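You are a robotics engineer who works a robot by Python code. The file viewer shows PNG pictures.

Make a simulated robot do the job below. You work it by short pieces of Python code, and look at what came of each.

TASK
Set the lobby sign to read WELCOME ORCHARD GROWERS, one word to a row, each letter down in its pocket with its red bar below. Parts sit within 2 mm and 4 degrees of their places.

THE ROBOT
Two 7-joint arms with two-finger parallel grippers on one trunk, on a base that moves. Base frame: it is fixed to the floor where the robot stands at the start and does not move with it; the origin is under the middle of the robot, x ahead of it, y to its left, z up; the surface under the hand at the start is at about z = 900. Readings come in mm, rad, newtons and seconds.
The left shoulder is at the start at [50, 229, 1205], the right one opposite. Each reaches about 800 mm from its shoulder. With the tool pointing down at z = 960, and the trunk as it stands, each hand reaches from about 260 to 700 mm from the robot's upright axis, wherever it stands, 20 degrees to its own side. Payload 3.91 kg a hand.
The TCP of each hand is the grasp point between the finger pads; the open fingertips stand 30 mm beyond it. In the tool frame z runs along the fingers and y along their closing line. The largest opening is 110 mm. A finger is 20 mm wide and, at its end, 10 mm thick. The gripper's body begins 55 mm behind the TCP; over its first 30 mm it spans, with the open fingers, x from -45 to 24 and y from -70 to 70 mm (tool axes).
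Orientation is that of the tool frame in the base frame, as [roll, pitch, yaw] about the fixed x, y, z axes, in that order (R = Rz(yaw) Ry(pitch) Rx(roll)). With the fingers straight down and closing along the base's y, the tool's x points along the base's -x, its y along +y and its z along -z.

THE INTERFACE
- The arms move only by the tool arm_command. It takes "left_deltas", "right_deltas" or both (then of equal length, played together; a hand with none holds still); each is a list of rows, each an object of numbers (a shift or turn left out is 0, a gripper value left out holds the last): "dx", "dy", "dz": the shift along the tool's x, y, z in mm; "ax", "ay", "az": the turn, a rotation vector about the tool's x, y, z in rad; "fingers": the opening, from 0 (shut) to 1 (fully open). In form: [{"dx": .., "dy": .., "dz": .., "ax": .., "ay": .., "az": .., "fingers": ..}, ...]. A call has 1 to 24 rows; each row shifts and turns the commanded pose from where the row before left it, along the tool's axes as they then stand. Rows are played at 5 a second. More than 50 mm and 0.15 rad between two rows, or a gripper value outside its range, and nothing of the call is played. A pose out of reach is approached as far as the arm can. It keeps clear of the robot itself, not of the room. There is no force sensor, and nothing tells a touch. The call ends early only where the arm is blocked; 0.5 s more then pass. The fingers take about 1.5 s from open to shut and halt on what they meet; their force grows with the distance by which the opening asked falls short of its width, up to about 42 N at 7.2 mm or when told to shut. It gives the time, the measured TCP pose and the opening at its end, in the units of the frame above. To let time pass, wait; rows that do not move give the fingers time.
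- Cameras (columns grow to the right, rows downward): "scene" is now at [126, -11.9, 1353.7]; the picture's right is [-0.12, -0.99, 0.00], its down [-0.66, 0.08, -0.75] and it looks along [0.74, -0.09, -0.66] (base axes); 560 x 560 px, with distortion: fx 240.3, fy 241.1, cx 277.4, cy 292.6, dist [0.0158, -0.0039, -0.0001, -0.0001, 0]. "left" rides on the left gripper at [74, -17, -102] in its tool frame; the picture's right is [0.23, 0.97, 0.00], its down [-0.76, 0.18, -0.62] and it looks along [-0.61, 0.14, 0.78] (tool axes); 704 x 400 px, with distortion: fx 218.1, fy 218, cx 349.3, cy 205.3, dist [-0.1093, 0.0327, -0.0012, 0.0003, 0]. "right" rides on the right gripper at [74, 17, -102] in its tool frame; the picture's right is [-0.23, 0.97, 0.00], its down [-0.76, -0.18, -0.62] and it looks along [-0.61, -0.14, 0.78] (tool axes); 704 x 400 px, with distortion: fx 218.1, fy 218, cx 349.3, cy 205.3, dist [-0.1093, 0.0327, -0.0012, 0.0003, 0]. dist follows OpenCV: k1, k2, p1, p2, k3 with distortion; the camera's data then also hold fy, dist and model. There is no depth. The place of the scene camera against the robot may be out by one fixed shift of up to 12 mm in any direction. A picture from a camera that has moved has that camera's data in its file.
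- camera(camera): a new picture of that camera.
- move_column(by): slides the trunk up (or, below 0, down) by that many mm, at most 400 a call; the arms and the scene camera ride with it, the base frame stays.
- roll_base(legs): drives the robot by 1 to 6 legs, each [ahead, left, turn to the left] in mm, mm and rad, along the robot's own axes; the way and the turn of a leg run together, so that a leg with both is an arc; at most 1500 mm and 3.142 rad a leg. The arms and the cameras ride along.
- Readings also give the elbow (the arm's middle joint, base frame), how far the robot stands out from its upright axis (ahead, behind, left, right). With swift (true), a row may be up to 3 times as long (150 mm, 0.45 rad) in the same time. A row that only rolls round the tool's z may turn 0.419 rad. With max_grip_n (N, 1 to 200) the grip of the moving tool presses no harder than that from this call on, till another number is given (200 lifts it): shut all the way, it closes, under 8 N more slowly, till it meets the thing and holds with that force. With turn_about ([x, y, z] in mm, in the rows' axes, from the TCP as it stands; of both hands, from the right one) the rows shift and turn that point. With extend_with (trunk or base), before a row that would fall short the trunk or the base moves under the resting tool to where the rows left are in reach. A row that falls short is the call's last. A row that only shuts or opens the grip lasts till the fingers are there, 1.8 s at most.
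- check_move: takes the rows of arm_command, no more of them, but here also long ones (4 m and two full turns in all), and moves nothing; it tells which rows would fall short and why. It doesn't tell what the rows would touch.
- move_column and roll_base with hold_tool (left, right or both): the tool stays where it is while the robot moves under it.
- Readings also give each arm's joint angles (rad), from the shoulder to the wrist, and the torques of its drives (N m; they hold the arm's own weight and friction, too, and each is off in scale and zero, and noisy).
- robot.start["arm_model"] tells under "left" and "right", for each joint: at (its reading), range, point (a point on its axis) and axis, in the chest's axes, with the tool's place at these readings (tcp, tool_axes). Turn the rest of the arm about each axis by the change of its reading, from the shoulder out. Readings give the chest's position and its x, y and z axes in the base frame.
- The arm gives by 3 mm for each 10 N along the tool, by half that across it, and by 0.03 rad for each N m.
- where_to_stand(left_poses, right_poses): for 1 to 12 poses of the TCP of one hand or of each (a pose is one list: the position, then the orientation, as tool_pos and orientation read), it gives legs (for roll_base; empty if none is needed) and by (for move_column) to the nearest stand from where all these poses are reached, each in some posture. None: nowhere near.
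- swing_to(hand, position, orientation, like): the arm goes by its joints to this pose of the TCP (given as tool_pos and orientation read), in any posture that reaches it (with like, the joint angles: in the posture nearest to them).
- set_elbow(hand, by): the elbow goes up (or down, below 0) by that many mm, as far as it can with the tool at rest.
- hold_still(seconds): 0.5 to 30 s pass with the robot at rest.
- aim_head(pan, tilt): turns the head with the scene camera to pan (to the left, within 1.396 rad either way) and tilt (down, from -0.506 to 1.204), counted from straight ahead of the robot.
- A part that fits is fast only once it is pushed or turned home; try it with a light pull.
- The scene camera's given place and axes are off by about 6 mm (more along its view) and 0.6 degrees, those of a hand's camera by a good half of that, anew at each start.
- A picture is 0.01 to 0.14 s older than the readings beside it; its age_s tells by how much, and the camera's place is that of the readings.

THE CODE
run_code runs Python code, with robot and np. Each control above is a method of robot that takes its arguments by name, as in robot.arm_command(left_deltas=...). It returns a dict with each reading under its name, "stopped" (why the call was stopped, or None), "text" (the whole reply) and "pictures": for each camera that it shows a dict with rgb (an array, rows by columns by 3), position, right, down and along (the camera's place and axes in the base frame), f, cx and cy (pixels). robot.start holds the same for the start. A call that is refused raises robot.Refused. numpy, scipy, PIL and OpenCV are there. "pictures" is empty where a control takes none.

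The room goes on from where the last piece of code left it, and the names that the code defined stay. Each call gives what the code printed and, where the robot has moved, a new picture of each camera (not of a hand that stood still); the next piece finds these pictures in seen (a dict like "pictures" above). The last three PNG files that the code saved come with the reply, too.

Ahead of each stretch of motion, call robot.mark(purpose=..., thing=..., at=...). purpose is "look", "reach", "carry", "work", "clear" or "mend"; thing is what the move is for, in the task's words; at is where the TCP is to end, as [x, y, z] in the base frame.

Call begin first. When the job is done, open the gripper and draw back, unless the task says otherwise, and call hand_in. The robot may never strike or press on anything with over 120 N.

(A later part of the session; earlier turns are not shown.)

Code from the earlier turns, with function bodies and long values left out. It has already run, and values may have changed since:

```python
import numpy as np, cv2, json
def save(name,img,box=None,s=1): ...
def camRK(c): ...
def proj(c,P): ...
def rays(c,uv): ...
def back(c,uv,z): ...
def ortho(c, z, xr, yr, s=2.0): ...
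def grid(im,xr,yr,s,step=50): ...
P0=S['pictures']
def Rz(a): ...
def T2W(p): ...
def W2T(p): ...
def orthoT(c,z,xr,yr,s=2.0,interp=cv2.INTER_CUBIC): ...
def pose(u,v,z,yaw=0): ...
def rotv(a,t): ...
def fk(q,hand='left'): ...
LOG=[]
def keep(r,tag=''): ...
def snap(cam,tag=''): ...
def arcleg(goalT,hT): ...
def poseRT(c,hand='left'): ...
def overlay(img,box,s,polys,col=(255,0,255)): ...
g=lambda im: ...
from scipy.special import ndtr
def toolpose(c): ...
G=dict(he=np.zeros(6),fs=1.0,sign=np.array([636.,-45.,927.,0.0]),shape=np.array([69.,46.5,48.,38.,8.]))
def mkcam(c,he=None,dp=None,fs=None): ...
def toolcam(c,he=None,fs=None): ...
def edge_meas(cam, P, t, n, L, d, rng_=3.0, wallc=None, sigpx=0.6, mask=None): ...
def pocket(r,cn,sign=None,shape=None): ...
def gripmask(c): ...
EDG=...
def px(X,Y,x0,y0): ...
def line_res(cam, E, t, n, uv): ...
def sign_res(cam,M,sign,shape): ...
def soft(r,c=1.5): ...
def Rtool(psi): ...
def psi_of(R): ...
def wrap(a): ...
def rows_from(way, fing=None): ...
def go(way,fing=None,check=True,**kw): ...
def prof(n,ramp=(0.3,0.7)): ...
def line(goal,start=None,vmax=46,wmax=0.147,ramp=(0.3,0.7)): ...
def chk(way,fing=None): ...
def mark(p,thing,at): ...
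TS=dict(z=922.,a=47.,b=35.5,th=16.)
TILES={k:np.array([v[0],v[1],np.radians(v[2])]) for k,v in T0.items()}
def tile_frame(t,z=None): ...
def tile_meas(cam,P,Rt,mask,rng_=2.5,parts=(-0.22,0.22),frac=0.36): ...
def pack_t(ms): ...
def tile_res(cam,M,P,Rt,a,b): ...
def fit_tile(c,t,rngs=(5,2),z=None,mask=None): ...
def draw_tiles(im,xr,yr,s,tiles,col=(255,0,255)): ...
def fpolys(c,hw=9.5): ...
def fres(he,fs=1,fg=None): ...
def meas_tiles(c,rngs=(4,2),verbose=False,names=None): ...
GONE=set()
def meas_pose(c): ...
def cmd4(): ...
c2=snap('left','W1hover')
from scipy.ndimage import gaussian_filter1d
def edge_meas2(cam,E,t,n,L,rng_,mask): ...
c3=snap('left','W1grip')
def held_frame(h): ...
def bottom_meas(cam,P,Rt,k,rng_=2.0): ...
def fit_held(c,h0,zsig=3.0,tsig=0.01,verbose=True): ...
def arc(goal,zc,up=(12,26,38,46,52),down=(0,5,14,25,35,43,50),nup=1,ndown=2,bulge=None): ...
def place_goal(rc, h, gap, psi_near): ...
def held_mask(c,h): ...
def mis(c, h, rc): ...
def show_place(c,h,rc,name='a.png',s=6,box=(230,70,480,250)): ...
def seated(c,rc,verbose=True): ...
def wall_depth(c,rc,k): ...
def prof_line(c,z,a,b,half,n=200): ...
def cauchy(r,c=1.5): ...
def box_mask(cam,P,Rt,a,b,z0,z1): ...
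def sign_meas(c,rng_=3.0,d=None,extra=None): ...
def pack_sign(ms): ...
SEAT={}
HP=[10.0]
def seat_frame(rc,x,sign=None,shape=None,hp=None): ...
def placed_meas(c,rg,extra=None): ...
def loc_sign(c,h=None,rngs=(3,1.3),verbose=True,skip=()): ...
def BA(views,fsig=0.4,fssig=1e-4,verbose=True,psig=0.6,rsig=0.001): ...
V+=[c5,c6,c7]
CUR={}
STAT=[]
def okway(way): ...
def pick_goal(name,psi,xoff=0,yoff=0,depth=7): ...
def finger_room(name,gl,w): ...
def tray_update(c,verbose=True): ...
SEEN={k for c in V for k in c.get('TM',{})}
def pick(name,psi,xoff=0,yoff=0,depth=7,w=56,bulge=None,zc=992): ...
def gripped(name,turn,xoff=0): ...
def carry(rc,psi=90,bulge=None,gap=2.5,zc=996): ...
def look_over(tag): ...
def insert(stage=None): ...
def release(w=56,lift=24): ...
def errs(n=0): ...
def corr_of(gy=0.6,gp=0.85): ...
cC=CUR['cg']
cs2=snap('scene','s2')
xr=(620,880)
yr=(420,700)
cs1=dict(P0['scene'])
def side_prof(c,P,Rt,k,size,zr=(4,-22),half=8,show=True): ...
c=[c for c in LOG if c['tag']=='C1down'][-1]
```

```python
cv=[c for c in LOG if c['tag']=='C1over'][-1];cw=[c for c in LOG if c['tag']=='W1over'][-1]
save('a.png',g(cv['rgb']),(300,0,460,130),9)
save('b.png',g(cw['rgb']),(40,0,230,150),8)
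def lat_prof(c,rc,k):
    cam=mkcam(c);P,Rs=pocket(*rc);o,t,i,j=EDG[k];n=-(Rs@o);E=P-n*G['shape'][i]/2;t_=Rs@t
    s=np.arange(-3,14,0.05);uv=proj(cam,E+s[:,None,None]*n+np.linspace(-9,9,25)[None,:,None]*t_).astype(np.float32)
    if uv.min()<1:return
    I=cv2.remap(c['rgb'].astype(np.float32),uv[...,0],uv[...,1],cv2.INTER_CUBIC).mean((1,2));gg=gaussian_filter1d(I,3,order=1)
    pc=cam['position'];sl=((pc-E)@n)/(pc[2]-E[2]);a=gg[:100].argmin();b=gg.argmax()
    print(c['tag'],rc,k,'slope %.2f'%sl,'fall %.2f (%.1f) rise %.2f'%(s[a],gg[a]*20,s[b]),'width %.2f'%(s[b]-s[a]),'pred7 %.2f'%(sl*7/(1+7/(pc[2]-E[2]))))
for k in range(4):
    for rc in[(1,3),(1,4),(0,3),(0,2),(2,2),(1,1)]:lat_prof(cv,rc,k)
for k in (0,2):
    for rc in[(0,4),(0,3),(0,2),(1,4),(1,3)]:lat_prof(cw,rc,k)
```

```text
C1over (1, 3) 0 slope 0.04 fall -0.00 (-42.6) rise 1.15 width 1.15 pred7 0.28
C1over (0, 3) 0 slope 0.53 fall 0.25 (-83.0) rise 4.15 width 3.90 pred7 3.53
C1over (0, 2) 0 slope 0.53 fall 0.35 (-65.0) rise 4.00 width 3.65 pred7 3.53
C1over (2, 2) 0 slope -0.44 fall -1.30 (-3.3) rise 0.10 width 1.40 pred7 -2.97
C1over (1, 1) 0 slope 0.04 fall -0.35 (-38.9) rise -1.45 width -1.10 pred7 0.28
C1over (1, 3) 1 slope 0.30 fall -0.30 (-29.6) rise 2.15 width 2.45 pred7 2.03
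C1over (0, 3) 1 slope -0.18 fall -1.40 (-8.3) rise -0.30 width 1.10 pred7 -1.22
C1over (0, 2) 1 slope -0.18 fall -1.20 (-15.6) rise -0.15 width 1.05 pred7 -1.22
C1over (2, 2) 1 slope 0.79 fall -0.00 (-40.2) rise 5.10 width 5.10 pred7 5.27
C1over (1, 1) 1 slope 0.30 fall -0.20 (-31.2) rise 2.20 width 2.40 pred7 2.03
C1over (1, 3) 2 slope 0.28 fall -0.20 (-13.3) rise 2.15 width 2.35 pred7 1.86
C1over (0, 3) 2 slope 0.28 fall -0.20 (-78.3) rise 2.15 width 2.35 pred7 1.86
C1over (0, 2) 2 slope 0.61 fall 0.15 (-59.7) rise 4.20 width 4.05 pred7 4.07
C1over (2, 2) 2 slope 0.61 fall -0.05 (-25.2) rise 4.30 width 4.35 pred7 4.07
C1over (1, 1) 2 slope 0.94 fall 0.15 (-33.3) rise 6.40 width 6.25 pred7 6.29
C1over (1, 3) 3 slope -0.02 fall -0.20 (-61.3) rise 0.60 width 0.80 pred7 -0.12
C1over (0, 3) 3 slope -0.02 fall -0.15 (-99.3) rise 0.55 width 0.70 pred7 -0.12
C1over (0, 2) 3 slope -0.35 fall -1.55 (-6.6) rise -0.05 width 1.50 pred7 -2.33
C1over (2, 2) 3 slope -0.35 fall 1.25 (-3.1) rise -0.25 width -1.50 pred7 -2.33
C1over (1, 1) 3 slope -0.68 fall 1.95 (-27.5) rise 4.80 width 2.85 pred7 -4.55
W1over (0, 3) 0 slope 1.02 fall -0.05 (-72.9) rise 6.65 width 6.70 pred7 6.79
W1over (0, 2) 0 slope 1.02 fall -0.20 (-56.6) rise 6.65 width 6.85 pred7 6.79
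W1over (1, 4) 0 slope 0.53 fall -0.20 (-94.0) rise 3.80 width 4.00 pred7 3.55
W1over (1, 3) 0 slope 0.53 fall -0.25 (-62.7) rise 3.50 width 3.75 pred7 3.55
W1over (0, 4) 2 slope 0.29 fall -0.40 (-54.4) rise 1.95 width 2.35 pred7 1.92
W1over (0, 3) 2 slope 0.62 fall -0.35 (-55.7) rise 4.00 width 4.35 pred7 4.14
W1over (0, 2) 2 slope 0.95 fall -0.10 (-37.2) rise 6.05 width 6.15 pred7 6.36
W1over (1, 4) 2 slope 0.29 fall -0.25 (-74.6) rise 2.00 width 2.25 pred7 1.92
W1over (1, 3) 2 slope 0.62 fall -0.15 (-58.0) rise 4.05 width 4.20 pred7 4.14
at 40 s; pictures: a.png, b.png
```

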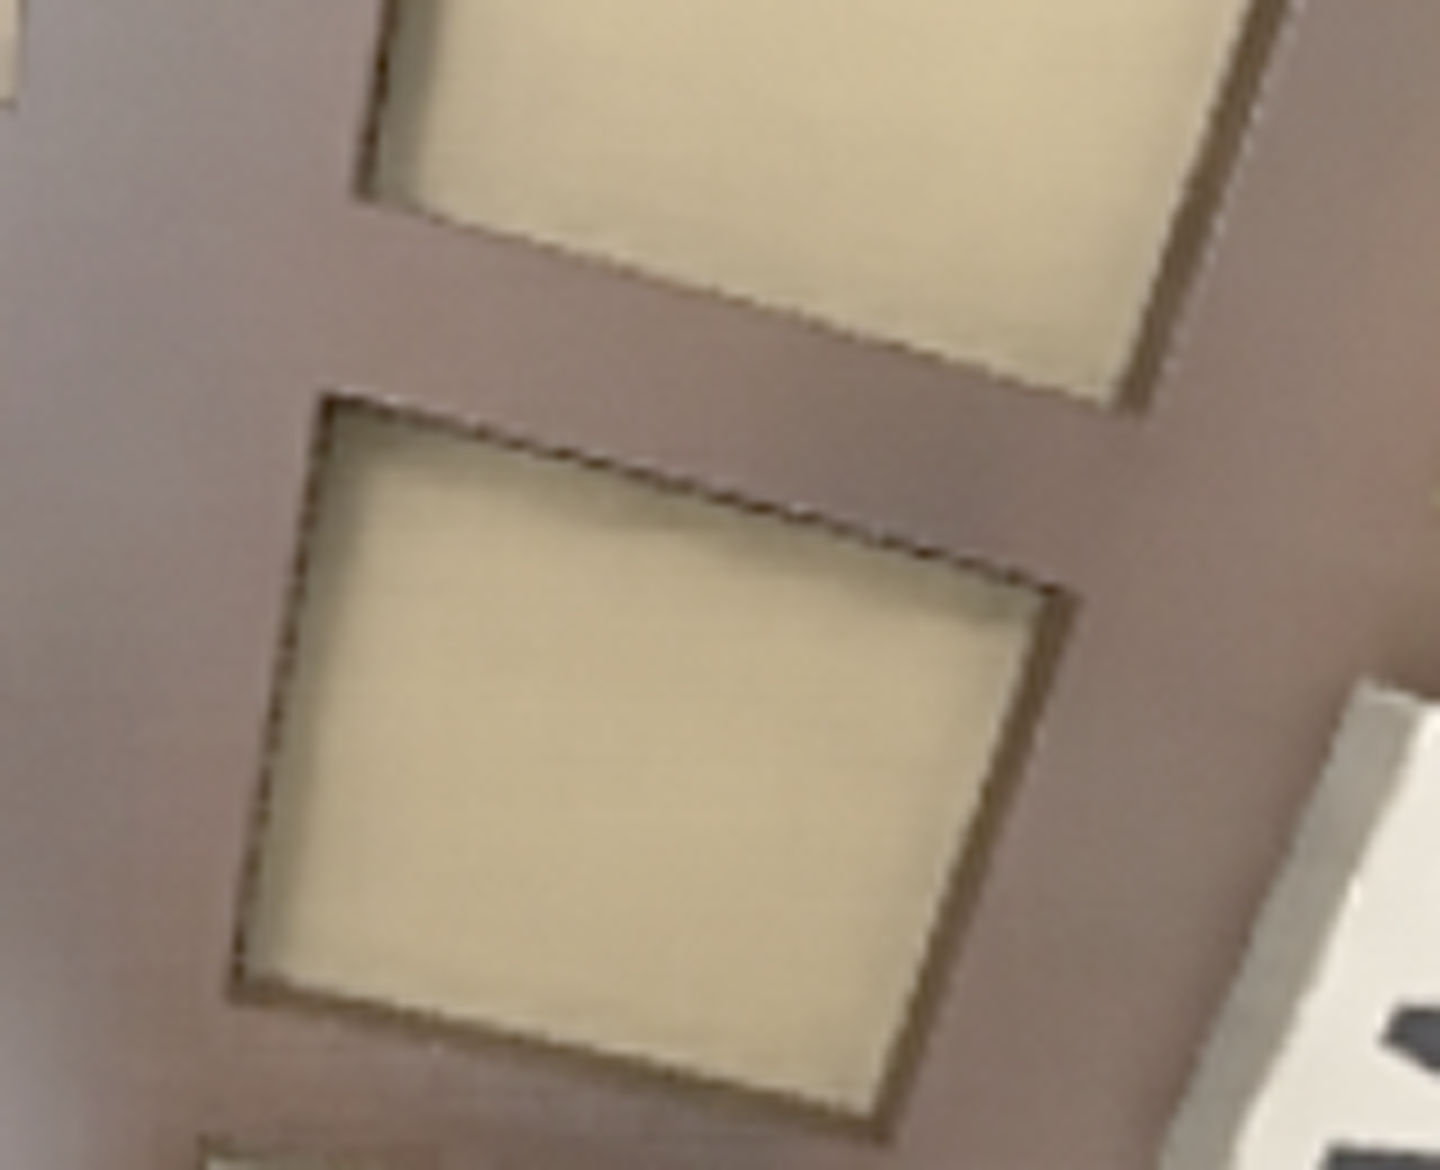

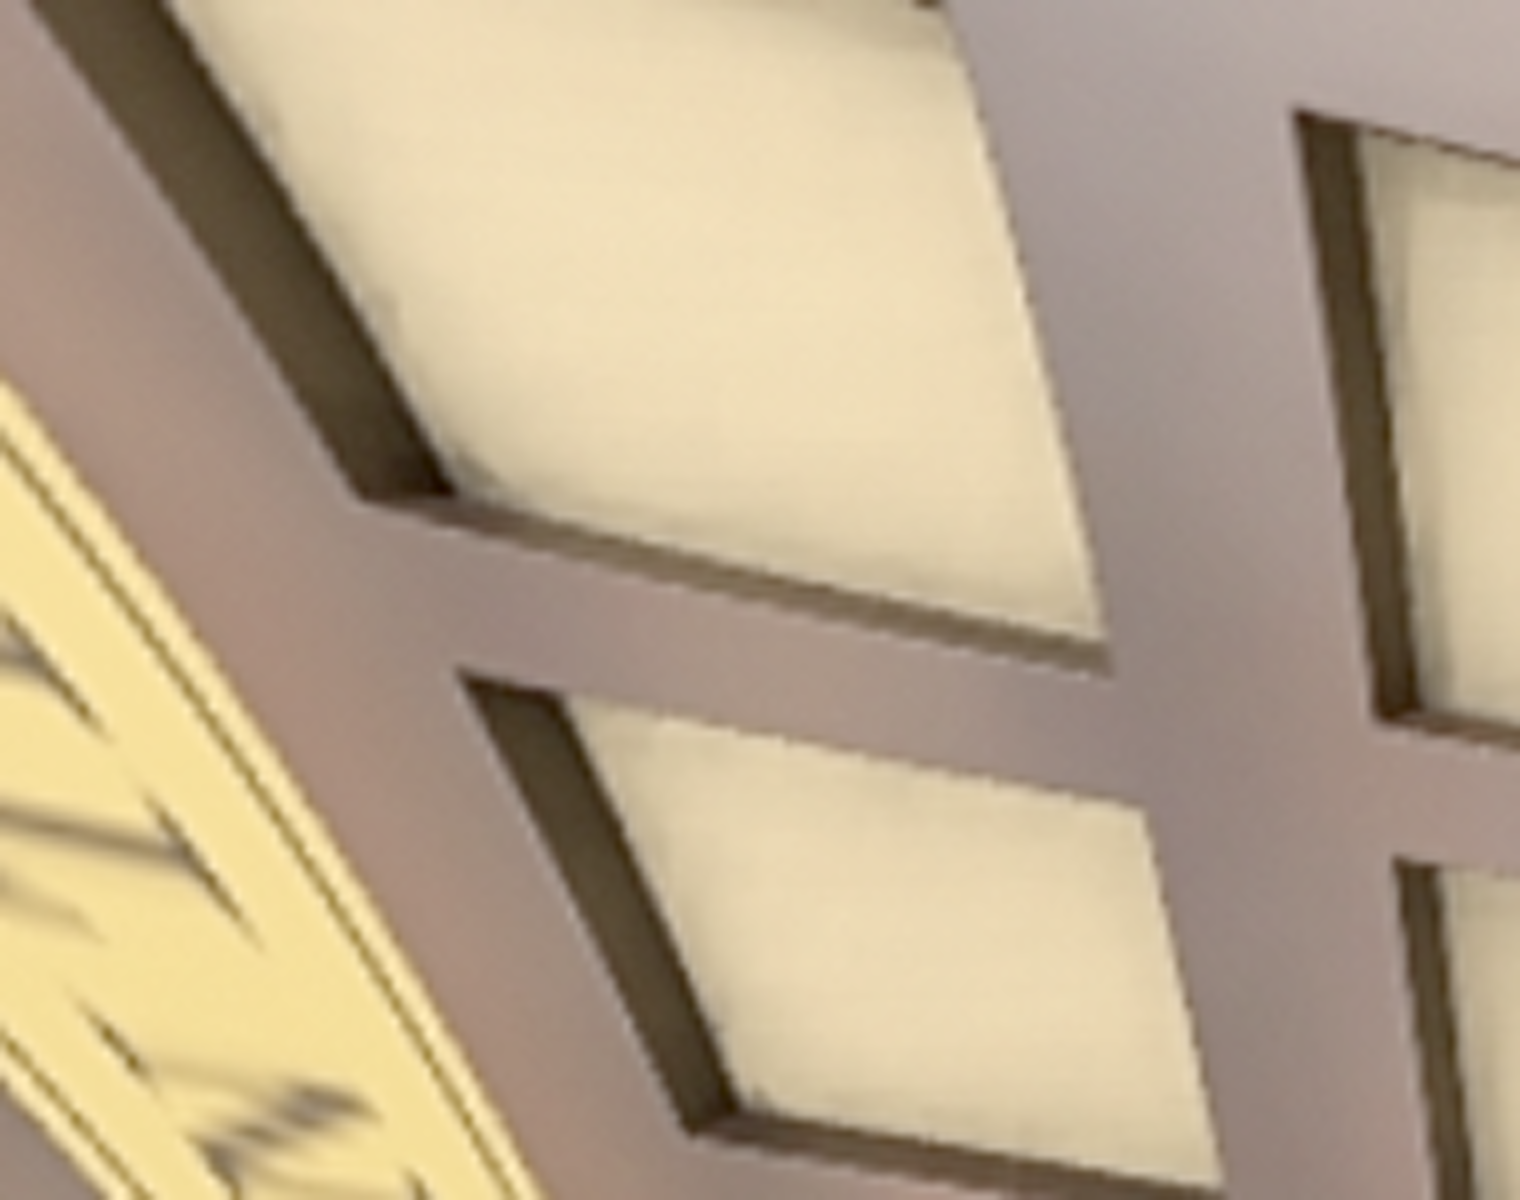

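```python
def edge_meas(cam,P,t,n,L,d,rng_=3.0,wallc=None,sigpx=0.5,mask=None):
    uv=proj(cam,np.array([P,P+n,P+t]))
    if uv.min()<-1e3:return None
    h,wd=cam['rgb'].shape[:2]
    if not(2<uv[0,0]<wd-3 and 2<uv[0,1]<h-3):return None
    a=uv[1]-uv[0];b=uv[2]-uv[0];pxmm=abs(a[0]*b[1]-a[1]*b[0])/np.linalg.norm(b)
    pc=cam['position'];H=pc[2]-P[2];w=max(0,(0.6*H+((pc-P)@n)*d)/(H+d))
    sg=sigpx/pxmm;m=2.2/pxmm
    wide=w>rng_+m+1
    lo=-rng_-m;hi=rng_+m+(0 if wide else w)
    cs_=proj(cam,np.array([P+n*s+t*l for s in(lo,hi) for l in(-L/2,L/2)]))
    x0,y0=np.floor(cs_.min(0)).astype(int);x1,y1=np.ceil(cs_.max(0)).astype(int)
    x0=max(x0,1);y0=max(y0,1);x1=min(x1,wd-2);y1=min(y1,h-2)
    if x1<=x0 or y1<=y0:return None
    X,Y=np.meshgrid(np.arange(x0,x1+1),np.arange(y0,y1+1));px=np.c_[X.ravel(),Y.ravel()]
    Q=back(cam,px,P[2])-P;s=Q@n;l=Q@t;ok=(s>lo)&(s<hi)&(abs(l)<L/2)
    if ok.sum()<20:return None
    px=px[ok];s=s[ok];I=cam['rgb'][px[:,1],px[:,0]].astype(float)
    if mask is not None and mask[px[:,1],px[:,0]].any():return None
    def fit(s0):
        A1=ndtr((s-s0)/sg)
        if wide or w*pxmm<0.05:
            A=np.c_[1-A1,A1];C=np.linalg.lstsq(A,I,rcond=None)[0];return ((A@C-I)**2).sum(),(np.array([C[0],C[1],C[1]]))
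        A2=ndtr((s-s0-w)/sg);A=np.c_[1-A1,A1-A2,A2]
        k=np.sqrt(len(s))*0.15
        A_=np.vstack([A,[0,k,0]]);I_=np.vstack([I,k*np.array(wallc)])
        C=np.linalg.lstsq(A_,I_,rcond=None)[0];return ((A_@C-I_)**2).sum(),C
    ss=np.linspace(-rng_,rng_,max(9,int(2*rng_*pxmm/0.35)));e=[fit(x)[0] for x in ss];i=int(np.argmin(e))
    if i in(0,len(ss)-1):return None
    s2=np.linspace(ss[i-1],ss[i+1],13);e=[fit(x) for x in s2];i=int(np.argmin([x[0] for x in e]))
    return dict(s=s2[i],C=e[i][1],rms=np.sqrt(e[i][0]/I.size),pxmm=pxmm,w=w,wide=wide,sse=e[i][0],n=I.size,l=l[ok].mean())
G['shape'][4]=6.0;HP[0]=10.2
V+=[c for c in LOG if c['tag'] in('R1over','C1over')]
hh=np.array([0.6,0,23.3,0,0,0])
for c in V:
    if c.get('SM') is not None:loc_sign(c,hh if c['left_width']<50 else None,(1.5,),verbose=False)
BA(V);print(SEAT)
for nm,tag,d,rv,cm in STAT:
    c=[c for c in LOG if c['tag']==nm+tag][-1];h=fit_held(c,np.array([0.5,0,{'R1':22.2,'C1':23.3}[nm],0,0,0]),0.5,0.005,verbose=False);loc_sign(c,h,(1.5,));print(nm,tag,mis(c,h,{'R1':(2,5),'C1':(1,2)}[nm])[0].round(2),d.round(2))
```

```text
he [-4.7178 -2.3276  1.0617 -0.0084 -0.0001  0.0061  1.    ] 
 sd [0.2559 0.1419 0.6222 0.0004 0.0005 0.0008 0.0001] 
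sign [643.4266 -50.6868 923.7756  -0.009   69.0887  47.0268  49.1546  37.0833] 
 sd [0.204 0.272 0.632 0.001 0.069 0.043 0.054 0.042] 
fg,tile,hp [  9.51   1.5   29.99 924.    48.07  36.04  11.15] [0.12 0.19 0.4  0.63 0.06 0.05 0.16] mad 0.3
{(2, 3): array([ 0.52746151, -0.68236562,  0.00195294]), (2, 5): array([-0.34433567, -0.47801379, -0.0026373 ]), (1, 2): array([ 0.43422494, -0.45122048, -0.00095166])}
 loc: pocket edges [ 9 10  9  8] tile edges 0 mad 0.26 dp [-0.2912  0.2788 -0.3156 -0.0004 -0.0006  0.0006]
R1 over [ 1.22 -0.41  2.59] [ 1.09 -0.18  2.39]
 loc: pocket edges [ 8 10  8  7] tile edges 0 mad 0.19 dp [-0.0737 -0.3692  0.467   0.0002 -0.0003 -0.0009]
R1 in [-0.52 -0.19 -2.44] [-0.69  0.01 -2.62]
 loc: pocket edges [10  9  8  7] tile edges 0 mad 0.27 dp [ 0.4794  0.827  -0.1779  0.0002  0.0006 -0.0007]
R1 down [-0.51 -0.12 -5.61] [-0.69  0.06 -5.74]
 loc: pocket edges [ 5 11 12  5] tile edges 8 mad 0.32 dp [-0.4654  0.0327  0.0582  0.0001  0.0001 -0.0001]
C1 over [-0.15  0.77  2.24] [-0.22  1.04  1.8 ]
 loc: pocket edges [ 6 12 10  6] tile edges 6 mad 0.32 dp [ 0.1042 -0.4322 -0.7108  0.0008  0.      0.0006]
C1 in [ 0.15 -0.01 -2.07] [ 0.07  0.25 -2.46]
 loc: pocket edges [ 7 12 10  5] tile edges 8 mad 0.34 dp [-0.835  -0.473  -0.8038  0.0005  0.     -0.0001]
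C1 down [ 0.36 -0.1  -5.31] [ 0.24  0.2  -5.81]
at 40 s; pictures: none, as the robot has not moved
```

```python
meas_tiles(cC,(3,1.8),True,names=['R4','E2','R2','G','P','L','M']);cC['present']+=['R4','E2'];SEEN|={'R4','E2'}
for k in('R4','E2'):TILES[k]=fit_tile(cC,TILES[k],(2.5,1.5))[0]
xr=(480,720);yr=(480,720)
save('a.png',np.hstack([grid(orthoT(mkcam(cC),z,xr,yr,3),xr,yr,3,20) for z in(917.7,924)]))
```

```text
R4 [594.7 622.9] 135.2 d [-0.3  0.7] 8 0.17
E2 [537.  618.5] 94.2 d [-0.5  0.7] 5 0.12
R2 [653.2 319.8] 103.7 d [ 0.  -0.1] 8 0.18
G [663.5 445.8] 82.7 d [-0.  0.] 6 0.11
P [618.6 210.9] 0.9 d [ 0.  -0.4] 5 0.13
L [549.4 261.3] 161.1 d [-0.  -0.7] 5 0.21
M [550.3 199.4] -10.0 d [ 0.1 -0.7] 8 0.27
at 40 s; pictures: a.png
```

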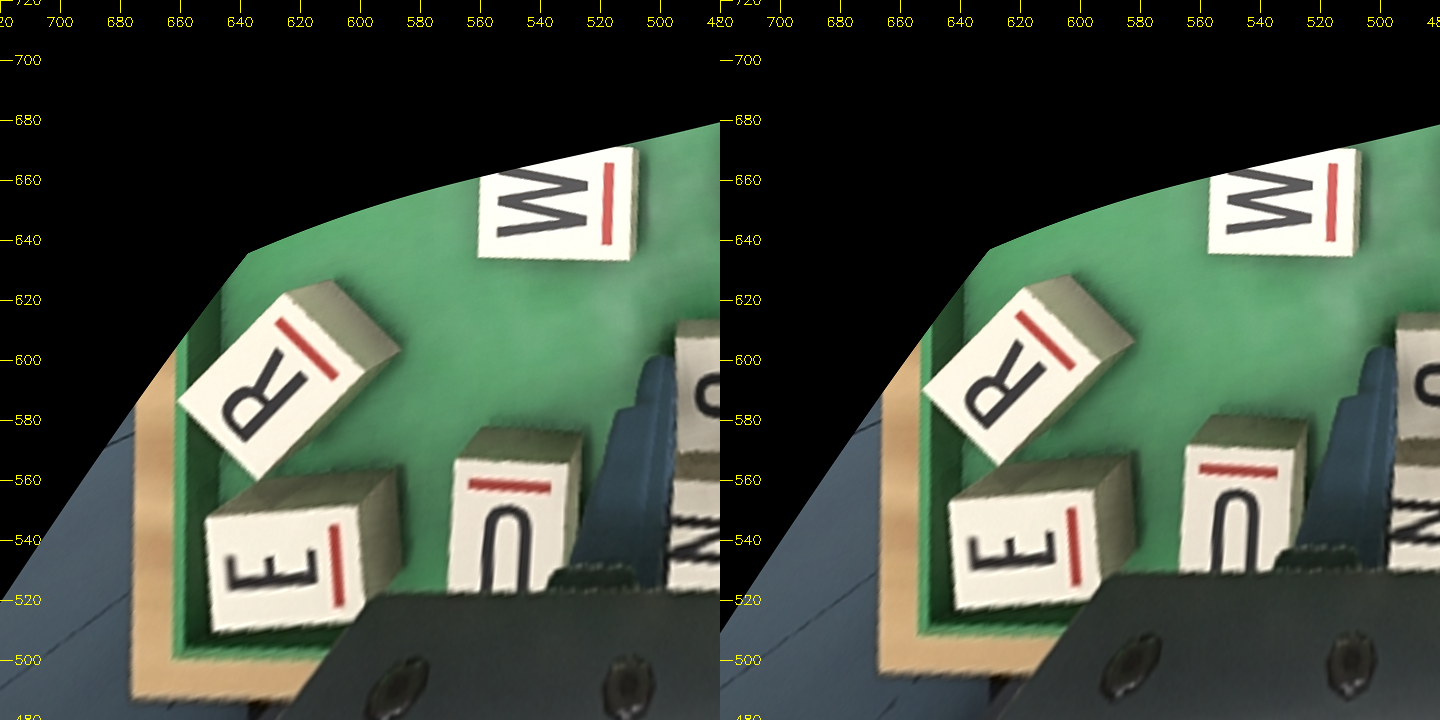

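```python
HP[0]=10.6
for k in SEAT:SEAT[k][1]+=0.28
OFFP=np.array([-1.6,-0.4,0.3,0]);OFFC=np.array([-1.0,-0.4,-0.5,0])
pick('E2',184,yoff=1,depth=5.8)
xr=(470,830);yr=(400,720)
save('b.png',draw_tiles(grid(orthoT(mkcam(CUR['cg']),TS['z'],xr,yr,2.),xr,yr,2.),xr,yr,2.,{k:t for k,t in TILES.items() if k not in GONE}))
carry((0,6))
```

```text
pick E2 [537.09 617.48 948.2    3.22] [(27.7, 'R4'), (13.2, 'U')]
t 45.2 at [538.2 617.1 949.2] err [-0.5 -0.8  1.3] [ 0.0017 -0.0009 -0.0014] w 47.4 q [ 1.77  2.16 -1.81  1.29 -1.66  1.47 -0.31] zc 1206.4 
 tray: 
held [-1.846  0.182 25.18   0.004 -0.006 -0.001] n [3 1 2 3] rms 0.11 bottom [np.float64(-0.26), np.float64(-0.32)]
t 50.3 at [ 711.9 -194.5  969.3] err [-0.5 -0.7  1.3] [ 0.002   0.0026 -0.0024] w 47.4 q [ 1.56  0.18 -1.73  0.86 -1.47  1.44 -0.43] zc 1202.2 
held [-1.946  0.047 25.433  0.004 -0.003 -0.   ] n [3 3 3 3] rms 0.17 bottom [np.float64(-0.08), np.float64(-0.02), np.float64(0.1)]
 loc: pocket edges [2 6 4 4] tile edges 5 mad 0.19 dp [-0.3274  0.0498 -0.7397 -0.0004  0.     -0.0007]
 MIS over [ 0.84 -0.43  3.13] [ 0.0045  0.0018 -0.0033]
at 50 s; pictures: scene, left, b.png, a.png
```

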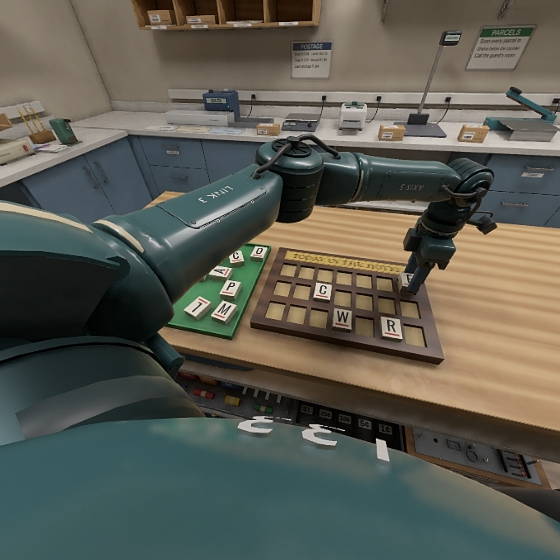

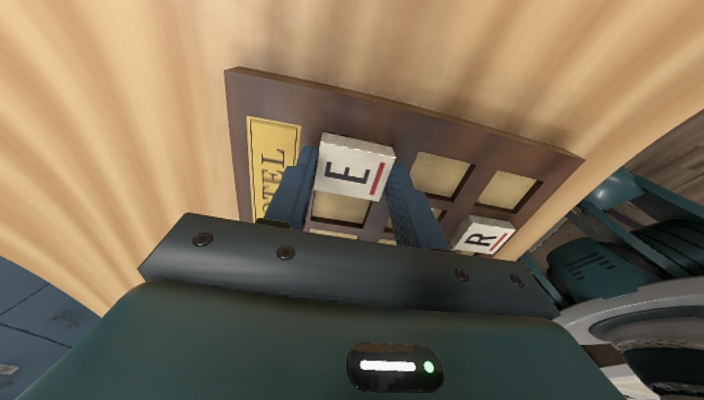

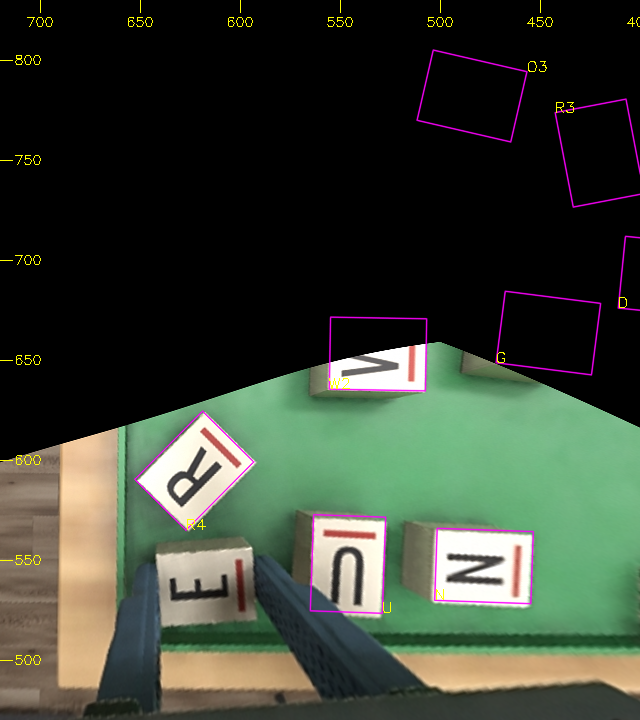

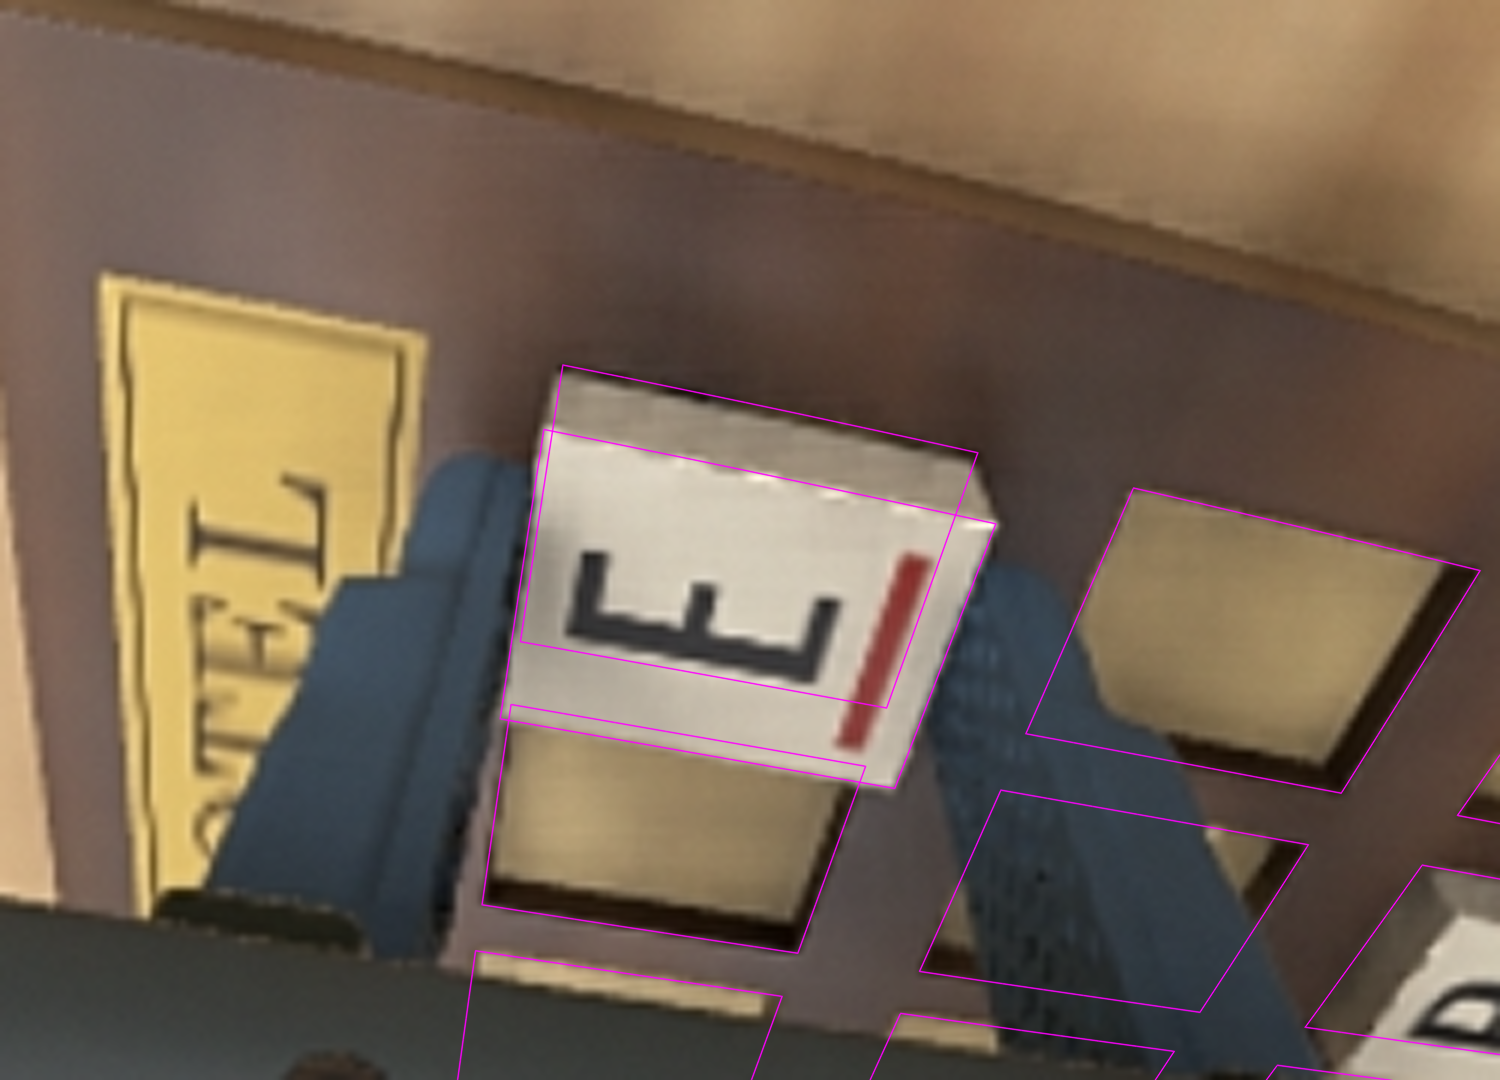

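```python
def edge_meas2(cam,E,t,n,L,rng_,mask):
    uv=proj(cam,np.array([E,E+n,E+t]))
    if uv.min()<-1e3:return None
    a=uv[1]-uv[0];b=uv[2]-uv[0];pxmm=abs(a[0]*b[1]-a[1]*b[0])/np.linalg.norm(b)
    if pxmm<0.3:return None
    m=2.0/pxmm;s=np.arange(-rng_-m,rng_+m,0.1/pxmm);l=np.linspace(-L/2,L/2,15)
    uv=proj(cam,E+s[:,None,None]*n+l[None,:,None]*t).astype(np.float32)
    if uv[...,0].min()<1 or uv[...,0].max()>702 or uv[...,1].min()<1 or uv[...,1].max()>398:return None
    if 'f32' not in cam:cam['f32']=cam['rgb'].astype(np.float32)
    I=cv2.remap(cam['f32'],uv[...,0],uv[...,1],cv2.INTER_CUBIC).mean(1)
    y=I[:,0]*0.4+I[:,1]*0.3+I[:,2]*0.3
    g=-gaussian_filter1d(y,4,order=1)*10
    ok=(abs(s)<rng_)
    cand=[i for i in range(16,len(s)-16) if ok[i] and g[i]>=g[i-1] and g[i]>g[i+1] and g[i]>10 and I[i-15].min()>115 and I[i-15].max()-I[i-15].min()<45 and (I[i-15,0]>=I[i-15,1]-1 or I[i-15].min()>185)]
    cand=[i for i in cand if not(I[i+12,0]>I[i+12,1]+42 and abs(I[i+12,1]-I[i+12,2])<15)]
    if not cand:return None
    i=max(cand,key=lambda i:y[i-15]+0.3*g[i]);d=(g[i-1]-g[i+1])/(2*(g[i-1]-2*g[i]+g[i+1]))
    if mask is not None and mask[uv[i-10:i+10,:,1].round().astype(int),uv[i-10:i+10,:,0].round().astype(int)].any():return None
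    return dict(s=s[i]+d*(s[1]-s[0]),g=g[i],pxmm=pxmm,cin=I[i-15],cout=I[i+15])
tray_update(CUR['cg'])
if insert(-2.5):
    s=cmd4();mark('work','letter E',s-[0,0,3,0]);go([s-[0,0,3,0]]);d,rv=look_over('press')
errs(6)
```

```text
tray: E1(0.0,0.0,0.8) N(-0.8,2.6,-0.9) U(-1.3,1.8,-1.1) R4(-0.0,-0.0,0.0)
t 51.2 at [ 710.9 -193.3  962.5] err [-0.8  0.2  0.2] [ 0.001   0.0006 -0.0014] w 47.4 q [ 1.55  0.18 -1.73  0.87 -1.48  1.44 -0.43] zc 1202.1 
held [-1.94   0.062 25.467  0.004 -0.003 -0.001] n [3 3 3 3] rms 0.18 bottom [np.float64(-0.08), np.float64(-0.08), np.float64(-0.08)]
 loc: pocket edges [2 6 2 3] tile edges 4 mad 0.2 dp [-0.3285 -0.1904 -0.0396 -0.0001  0.0003 -0.0006]
 MIS in [-0.04  0.42 -2.2 ] [ 0.0043  0.0026 -0.0035]
t 51.8 at [ 711.2 -194.8  959.5] err [-0.5 -1.3  1.4] [ 0.001   0.0006 -0.0014] w 47.4 q [ 1.55  0.18 -1.73  0.87 -1.48  1.43 -0.43] zc 1202.2 
held [-1.949  0.052 25.373  0.004 -0.005  0.   ] n [3 3 3 3] rms 0.16 bottom [np.float64(-1.16), np.float64(-1.22), np.float64(-1.28)]
 loc: pocket edges [2 5 2 3] tile edges 4 mad 0.46 dp [ 0.1919  0.7158  0.1003 -0.0001  0.0002 -0.001 ]
 MIS down [-0.08  0.44 -5.49] [ 0.006   0.0005 -0.003 ]
t 52.3 at [ 711.4 -194.8  959.4] err [-0.3 -1.4  4.3] [-0.     -0.0006 -0.0014] w 47.4 q [ 1.54  0.18 -1.73  0.86 -1.48  1.43 -0.43] zc 1202.2 
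held [-1.93   0.05  25.352  0.004 -0.005  0.   ] n [3 3 3 3] rms 0.16 bottom [np.float64(-1.28), np.float64(-1.34), np.float64(-1.4)]
 loc: pocket edges [2 6 2 3] tile edges 4 mad 0.34 dp [ 0.2255  0.6664 -0.0481 -0.      0.0002 -0.0008]
 MIS press [ 0.14  0.36 -5.67] [ 0.0052 -0.0012 -0.0027]
E2 over true-cmd [-0.24 -1.04  0.38] [ 0.0013  0.0017 -0.0034] mis [ 0.84 -0.43  3.13] age 0.018
E2 in true-cmd [-0.36 -0.55  0.71] [ 0.0015  0.0019 -0.0047] mis [-0.04  0.42 -2.2 ] age 0.033
E2 down true-cmd [-0.48 -0.56  1.53] [ 0.0012  0.0008 -0.0043] mis [-0.08  0.44 -5.49] age 0.032
E2 press true-cmd [-0.33 -0.59  4.33] [ 0.0002 -0.0007 -0.0041] mis [ 0.14  0.36 -5.67] age 0.015
at 52 s; pictures: scene, left, a.png
```

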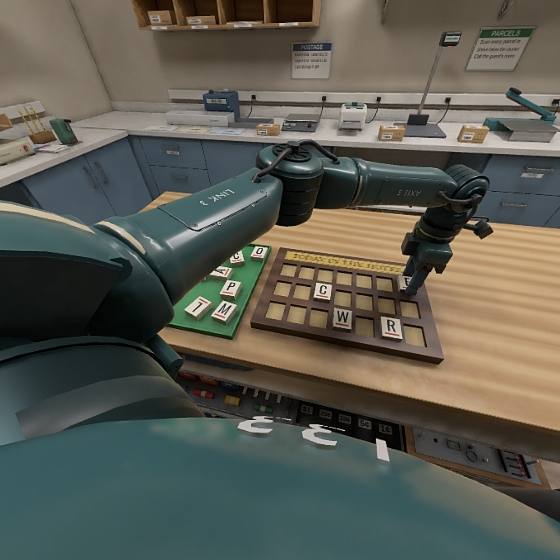

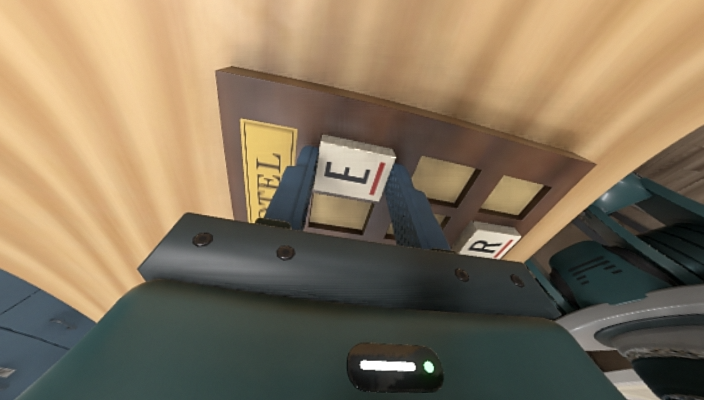

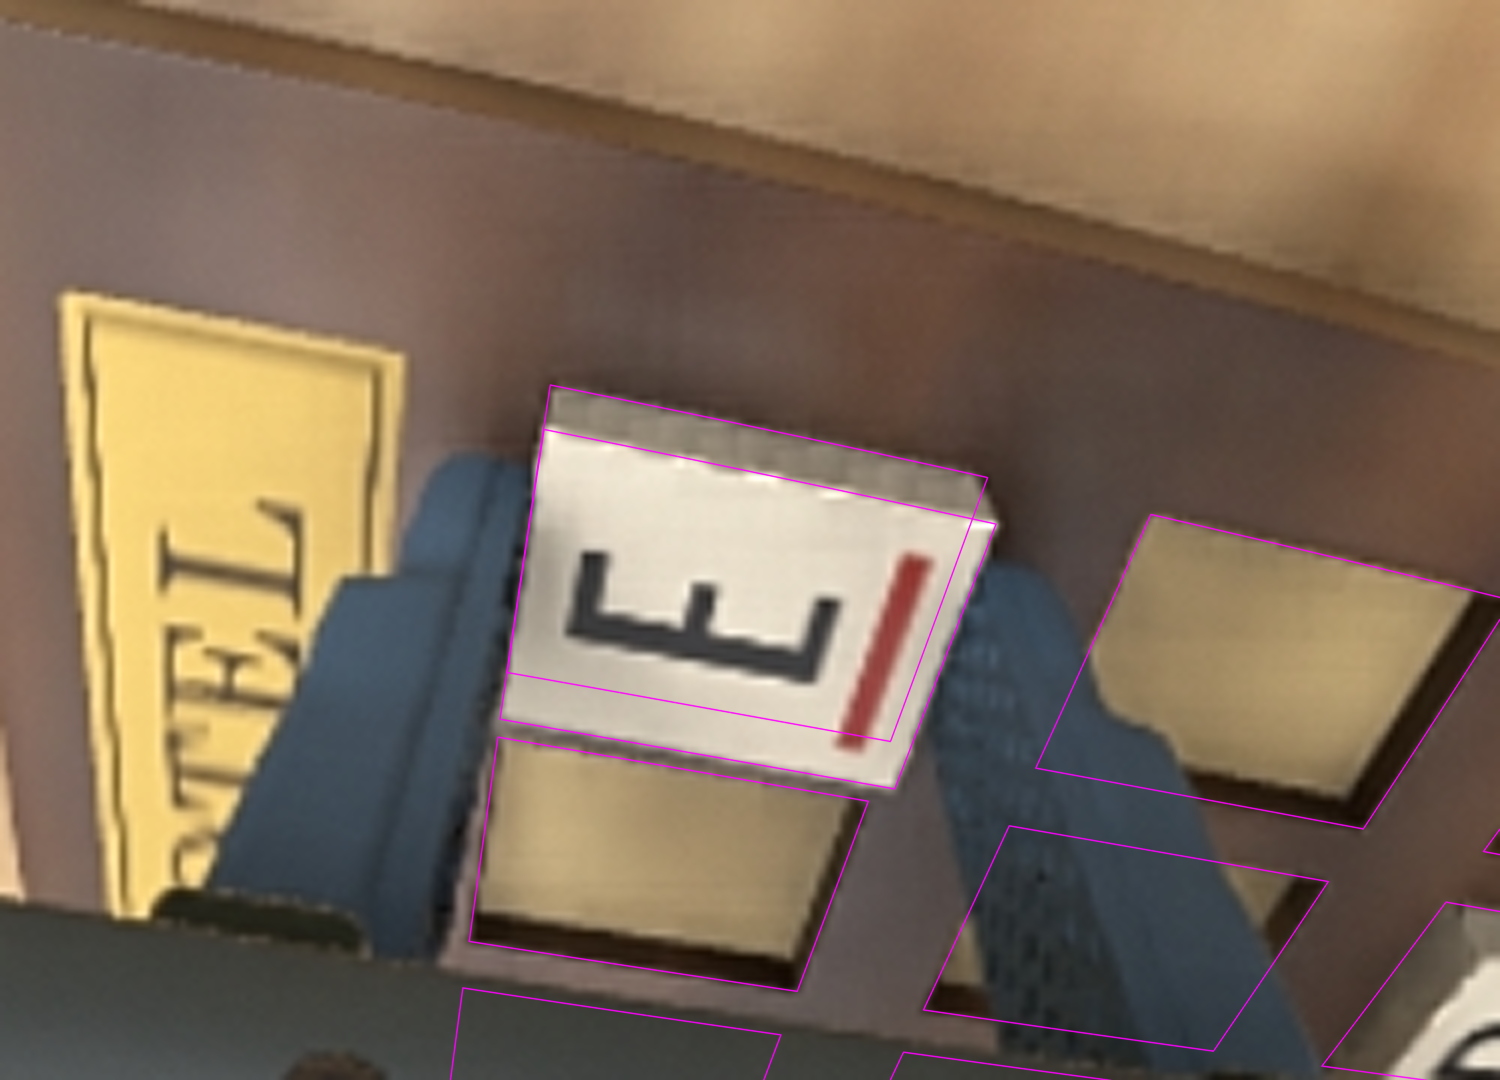

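```python
def corr_of(gy=0.6,gp=0.8):
    d,rv=CUR['d'],CUR['rv'];return np.r_[-gp*(Rz(G['sign'][3])@d)[:2]+[0,-0.15],0,-gy*rv[2]]
def insert(stage=-2.3):
    d=CUR['d'];s=cmd4()+corr_of();Z=np.array([0,0,1.,0])
    go([s-Z*max(0,d[2]-1.8),s-Z*(d[2]-0.8),s-Z*(d[2]-stage)])
    d,rv=look_over('in')
    if d[2]>stage+1.1 or abs(CUR['h'][2]-CUR['h0'][2])>0.8 or abs(rv[:2]).max()>0.02:print('NOT IN');return False
    s=cmd4();go([s-Z*(d[2]+6.1)])
    d,rv=look_over('down')
    if d[2]>-4.8 or abs(rv[:2]).max()>0.03:print('NOT DOWN');return False
    return True
CMD_=cmd4();mark('clear','letter E',CMD_+[0,0,27,0]);go([CMD_+[0,0,3,0]]);release()
def cycle(name,psi,rc,ppsi=90,pk={},ck={}):
    pick(name,psi,**pk);d,rv=carry(rc,ppsi,**ck)
    assert abs(d[:2]).max()<2.6 and 1.0<d[2]<5
    if not insert():raise RuntimeError('not seated')
    x=release();assert abs(x[2]-10.3)<1.2
cycle('D',174,(1,6))
errs(10)
```

```text
t 52.6 at [ 711.3 -194.7  959.4] err [-0.4 -1.3  1.3] [-0.     -0.0026 -0.0044] w 47.4 q [ 1.55  0.18 -1.73  0.87 -1.48  1.43 -0.42] zc 1200.7 
t 53.8 at [ 712.1 -193.8  980.3] err [ 0.4 -0.3 -1.8] [-0.     -0.0026 -0.0044] w 56.0 q [ 1.58  0.19 -1.72  0.89 -1.47  1.46 -0.42] zc 1200.7 
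 loc: pocket edges [3 6 4 6] tile edges 12 mad 0.2 dp [ 0.0954  0.3485  0.0171 -0.0002 -0.0002 -0.0005]
seated (0, 6) [ 0.084  0.277 10.256 -0.002] [3 3 3 3] 0.13
pick D [691.52 385.16 947.     3.04] [(6.4, 'G'), (12.4, 'R2')]
t 58.6 at [692.6 385.2 948.1] err [-0.6 -0.4  1.4] [-0.0005  0.0011 -0.0049] w 47.3 q [ 1.57  1.7  -1.77  1.56 -1.57  1.37  0.23] zc 1200.3 
 tray: R3(-0.3,-0.1,0.2) T(-0.1,0.0,0.1) O1(0.0,-0.0,0.2) A(0.0,0.1,-0.2) C2(0.1,-0.1,-0.4) W2(0.1,1.8,-0.8) R4(0.3,-0.2,0.2)
held [-0.834  0.105 23.684  0.01  -0.003 -0.001] n [3 1 2 3] rms 0.12 bottom [np.float64(-0.32), np.float64(-0.32), np.float64(-0.14)]
t 62.7 at [ 644.  -192.7  966.7] err [ 0.8 -0.5  0.2] [-0.004   0.0017  0.0028] w 47.3 q [ 1.59  0.28 -1.75  1.24 -1.49  1.41 -0.15] zc 1197.8 
held [-1.026  0.009 24.082  0.004 -0.003  0.001] n [3 3 3 3] rms 0.19 bottom [np.float64(-0.02), np.float64(-0.02), np.float64(-0.02)]
 loc: pocket edges [2 4 2 2] tile edges 5 mad 0.22 dp [-0.0776  0.5255 -0.9195  0.0002  0.0002 -0.0008]
 MIS over [1.77 0.71 2.06] [-0.0001  0.0012 -0.0047]
t 63.6 at [ 642.4 -192.4  961.1] err [ 0.6  0.5 -1. ] [-0.004   0.0017 -0.0001] w 47.3 q [ 1.58  0.28 -1.75  1.25 -1.5   1.41 -0.15] zc 1197.8 
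held [-1.001 -0.01  24.111  0.003 -0.002  0.   ] n [3 3 3 3] rms 0.2 bottom [np.float64(-0.14), np.float64(-0.08), np.float64(-0.14)]
 loc: pocket edges [1 4 0 2] tile edges 5 mad 0.31 dp [-0.3607  0.1512  0.2857  0.0002  0.0005 -0.0008]
 MIS in [-0.28  0.2  -1.94] [-0.0004  0.0019 -0.0051]
t 64.1 at [ 641.8 -192.6  959. ] err [0.  0.3 1.1] [-0.002   0.0016 -0.0001] w 47.3 q [ 1.58  0.27 -1.75  1.24 -1.5   1.4  -0.15] zc 1197.8 
held [-1.004 -0.008 23.983  0.004 -0.004  0.001] n [3 3 3 3] rms 0.2 bottom [np.float64(-1.28), np.float64(-1.34), np.float64(-1.4)]
 loc: pocket edges [1 4 0 2] tile edges 5 mad 0.28 dp [-0.1467  0.2874 -0.7362  0.0003  0.0002 -0.0008]
 MIS down [-0.26  0.1  -5.49] [ 0.0016  0.0002 -0.0046]
t 65.4 at [ 642.4 -191.9  982.9] err [0.6 1.  1. ] [-0.002   0.0016  0.0009] w 56.2 q [ 1.62  0.28 -1.73  1.25 -1.48  1.44 -0.15] zc 1197.8 
 loc: pocket edges [3 4 2 4] tile edges 13 mad 0.1 dp [-0.0769  0.3898  0.0102 -0.      0.0001 -0.0003]
seated (1, 6) [-0.161  0.113 10.333 -0.005] [3 3 3 3] 0.1
D over true-cmd [ 0.76  0.18 -0.54] [-0.0033  0.0026  0.0013] mis [1.77 0.71 2.06] age 0.03
D in true-cmd [ 0.11  0.41 -0.15] [-0.0026  0.0023 -0.0013] mis [-0.28  0.2  -1.94] age 0.046
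D down true-cmd [0.09 0.28 0.34] [-0.0025  0.0017 -0.0015] mis [-0.26  0.1  -5.49] age 0.045
at 65 s; pictures: scene, left, a.png
```

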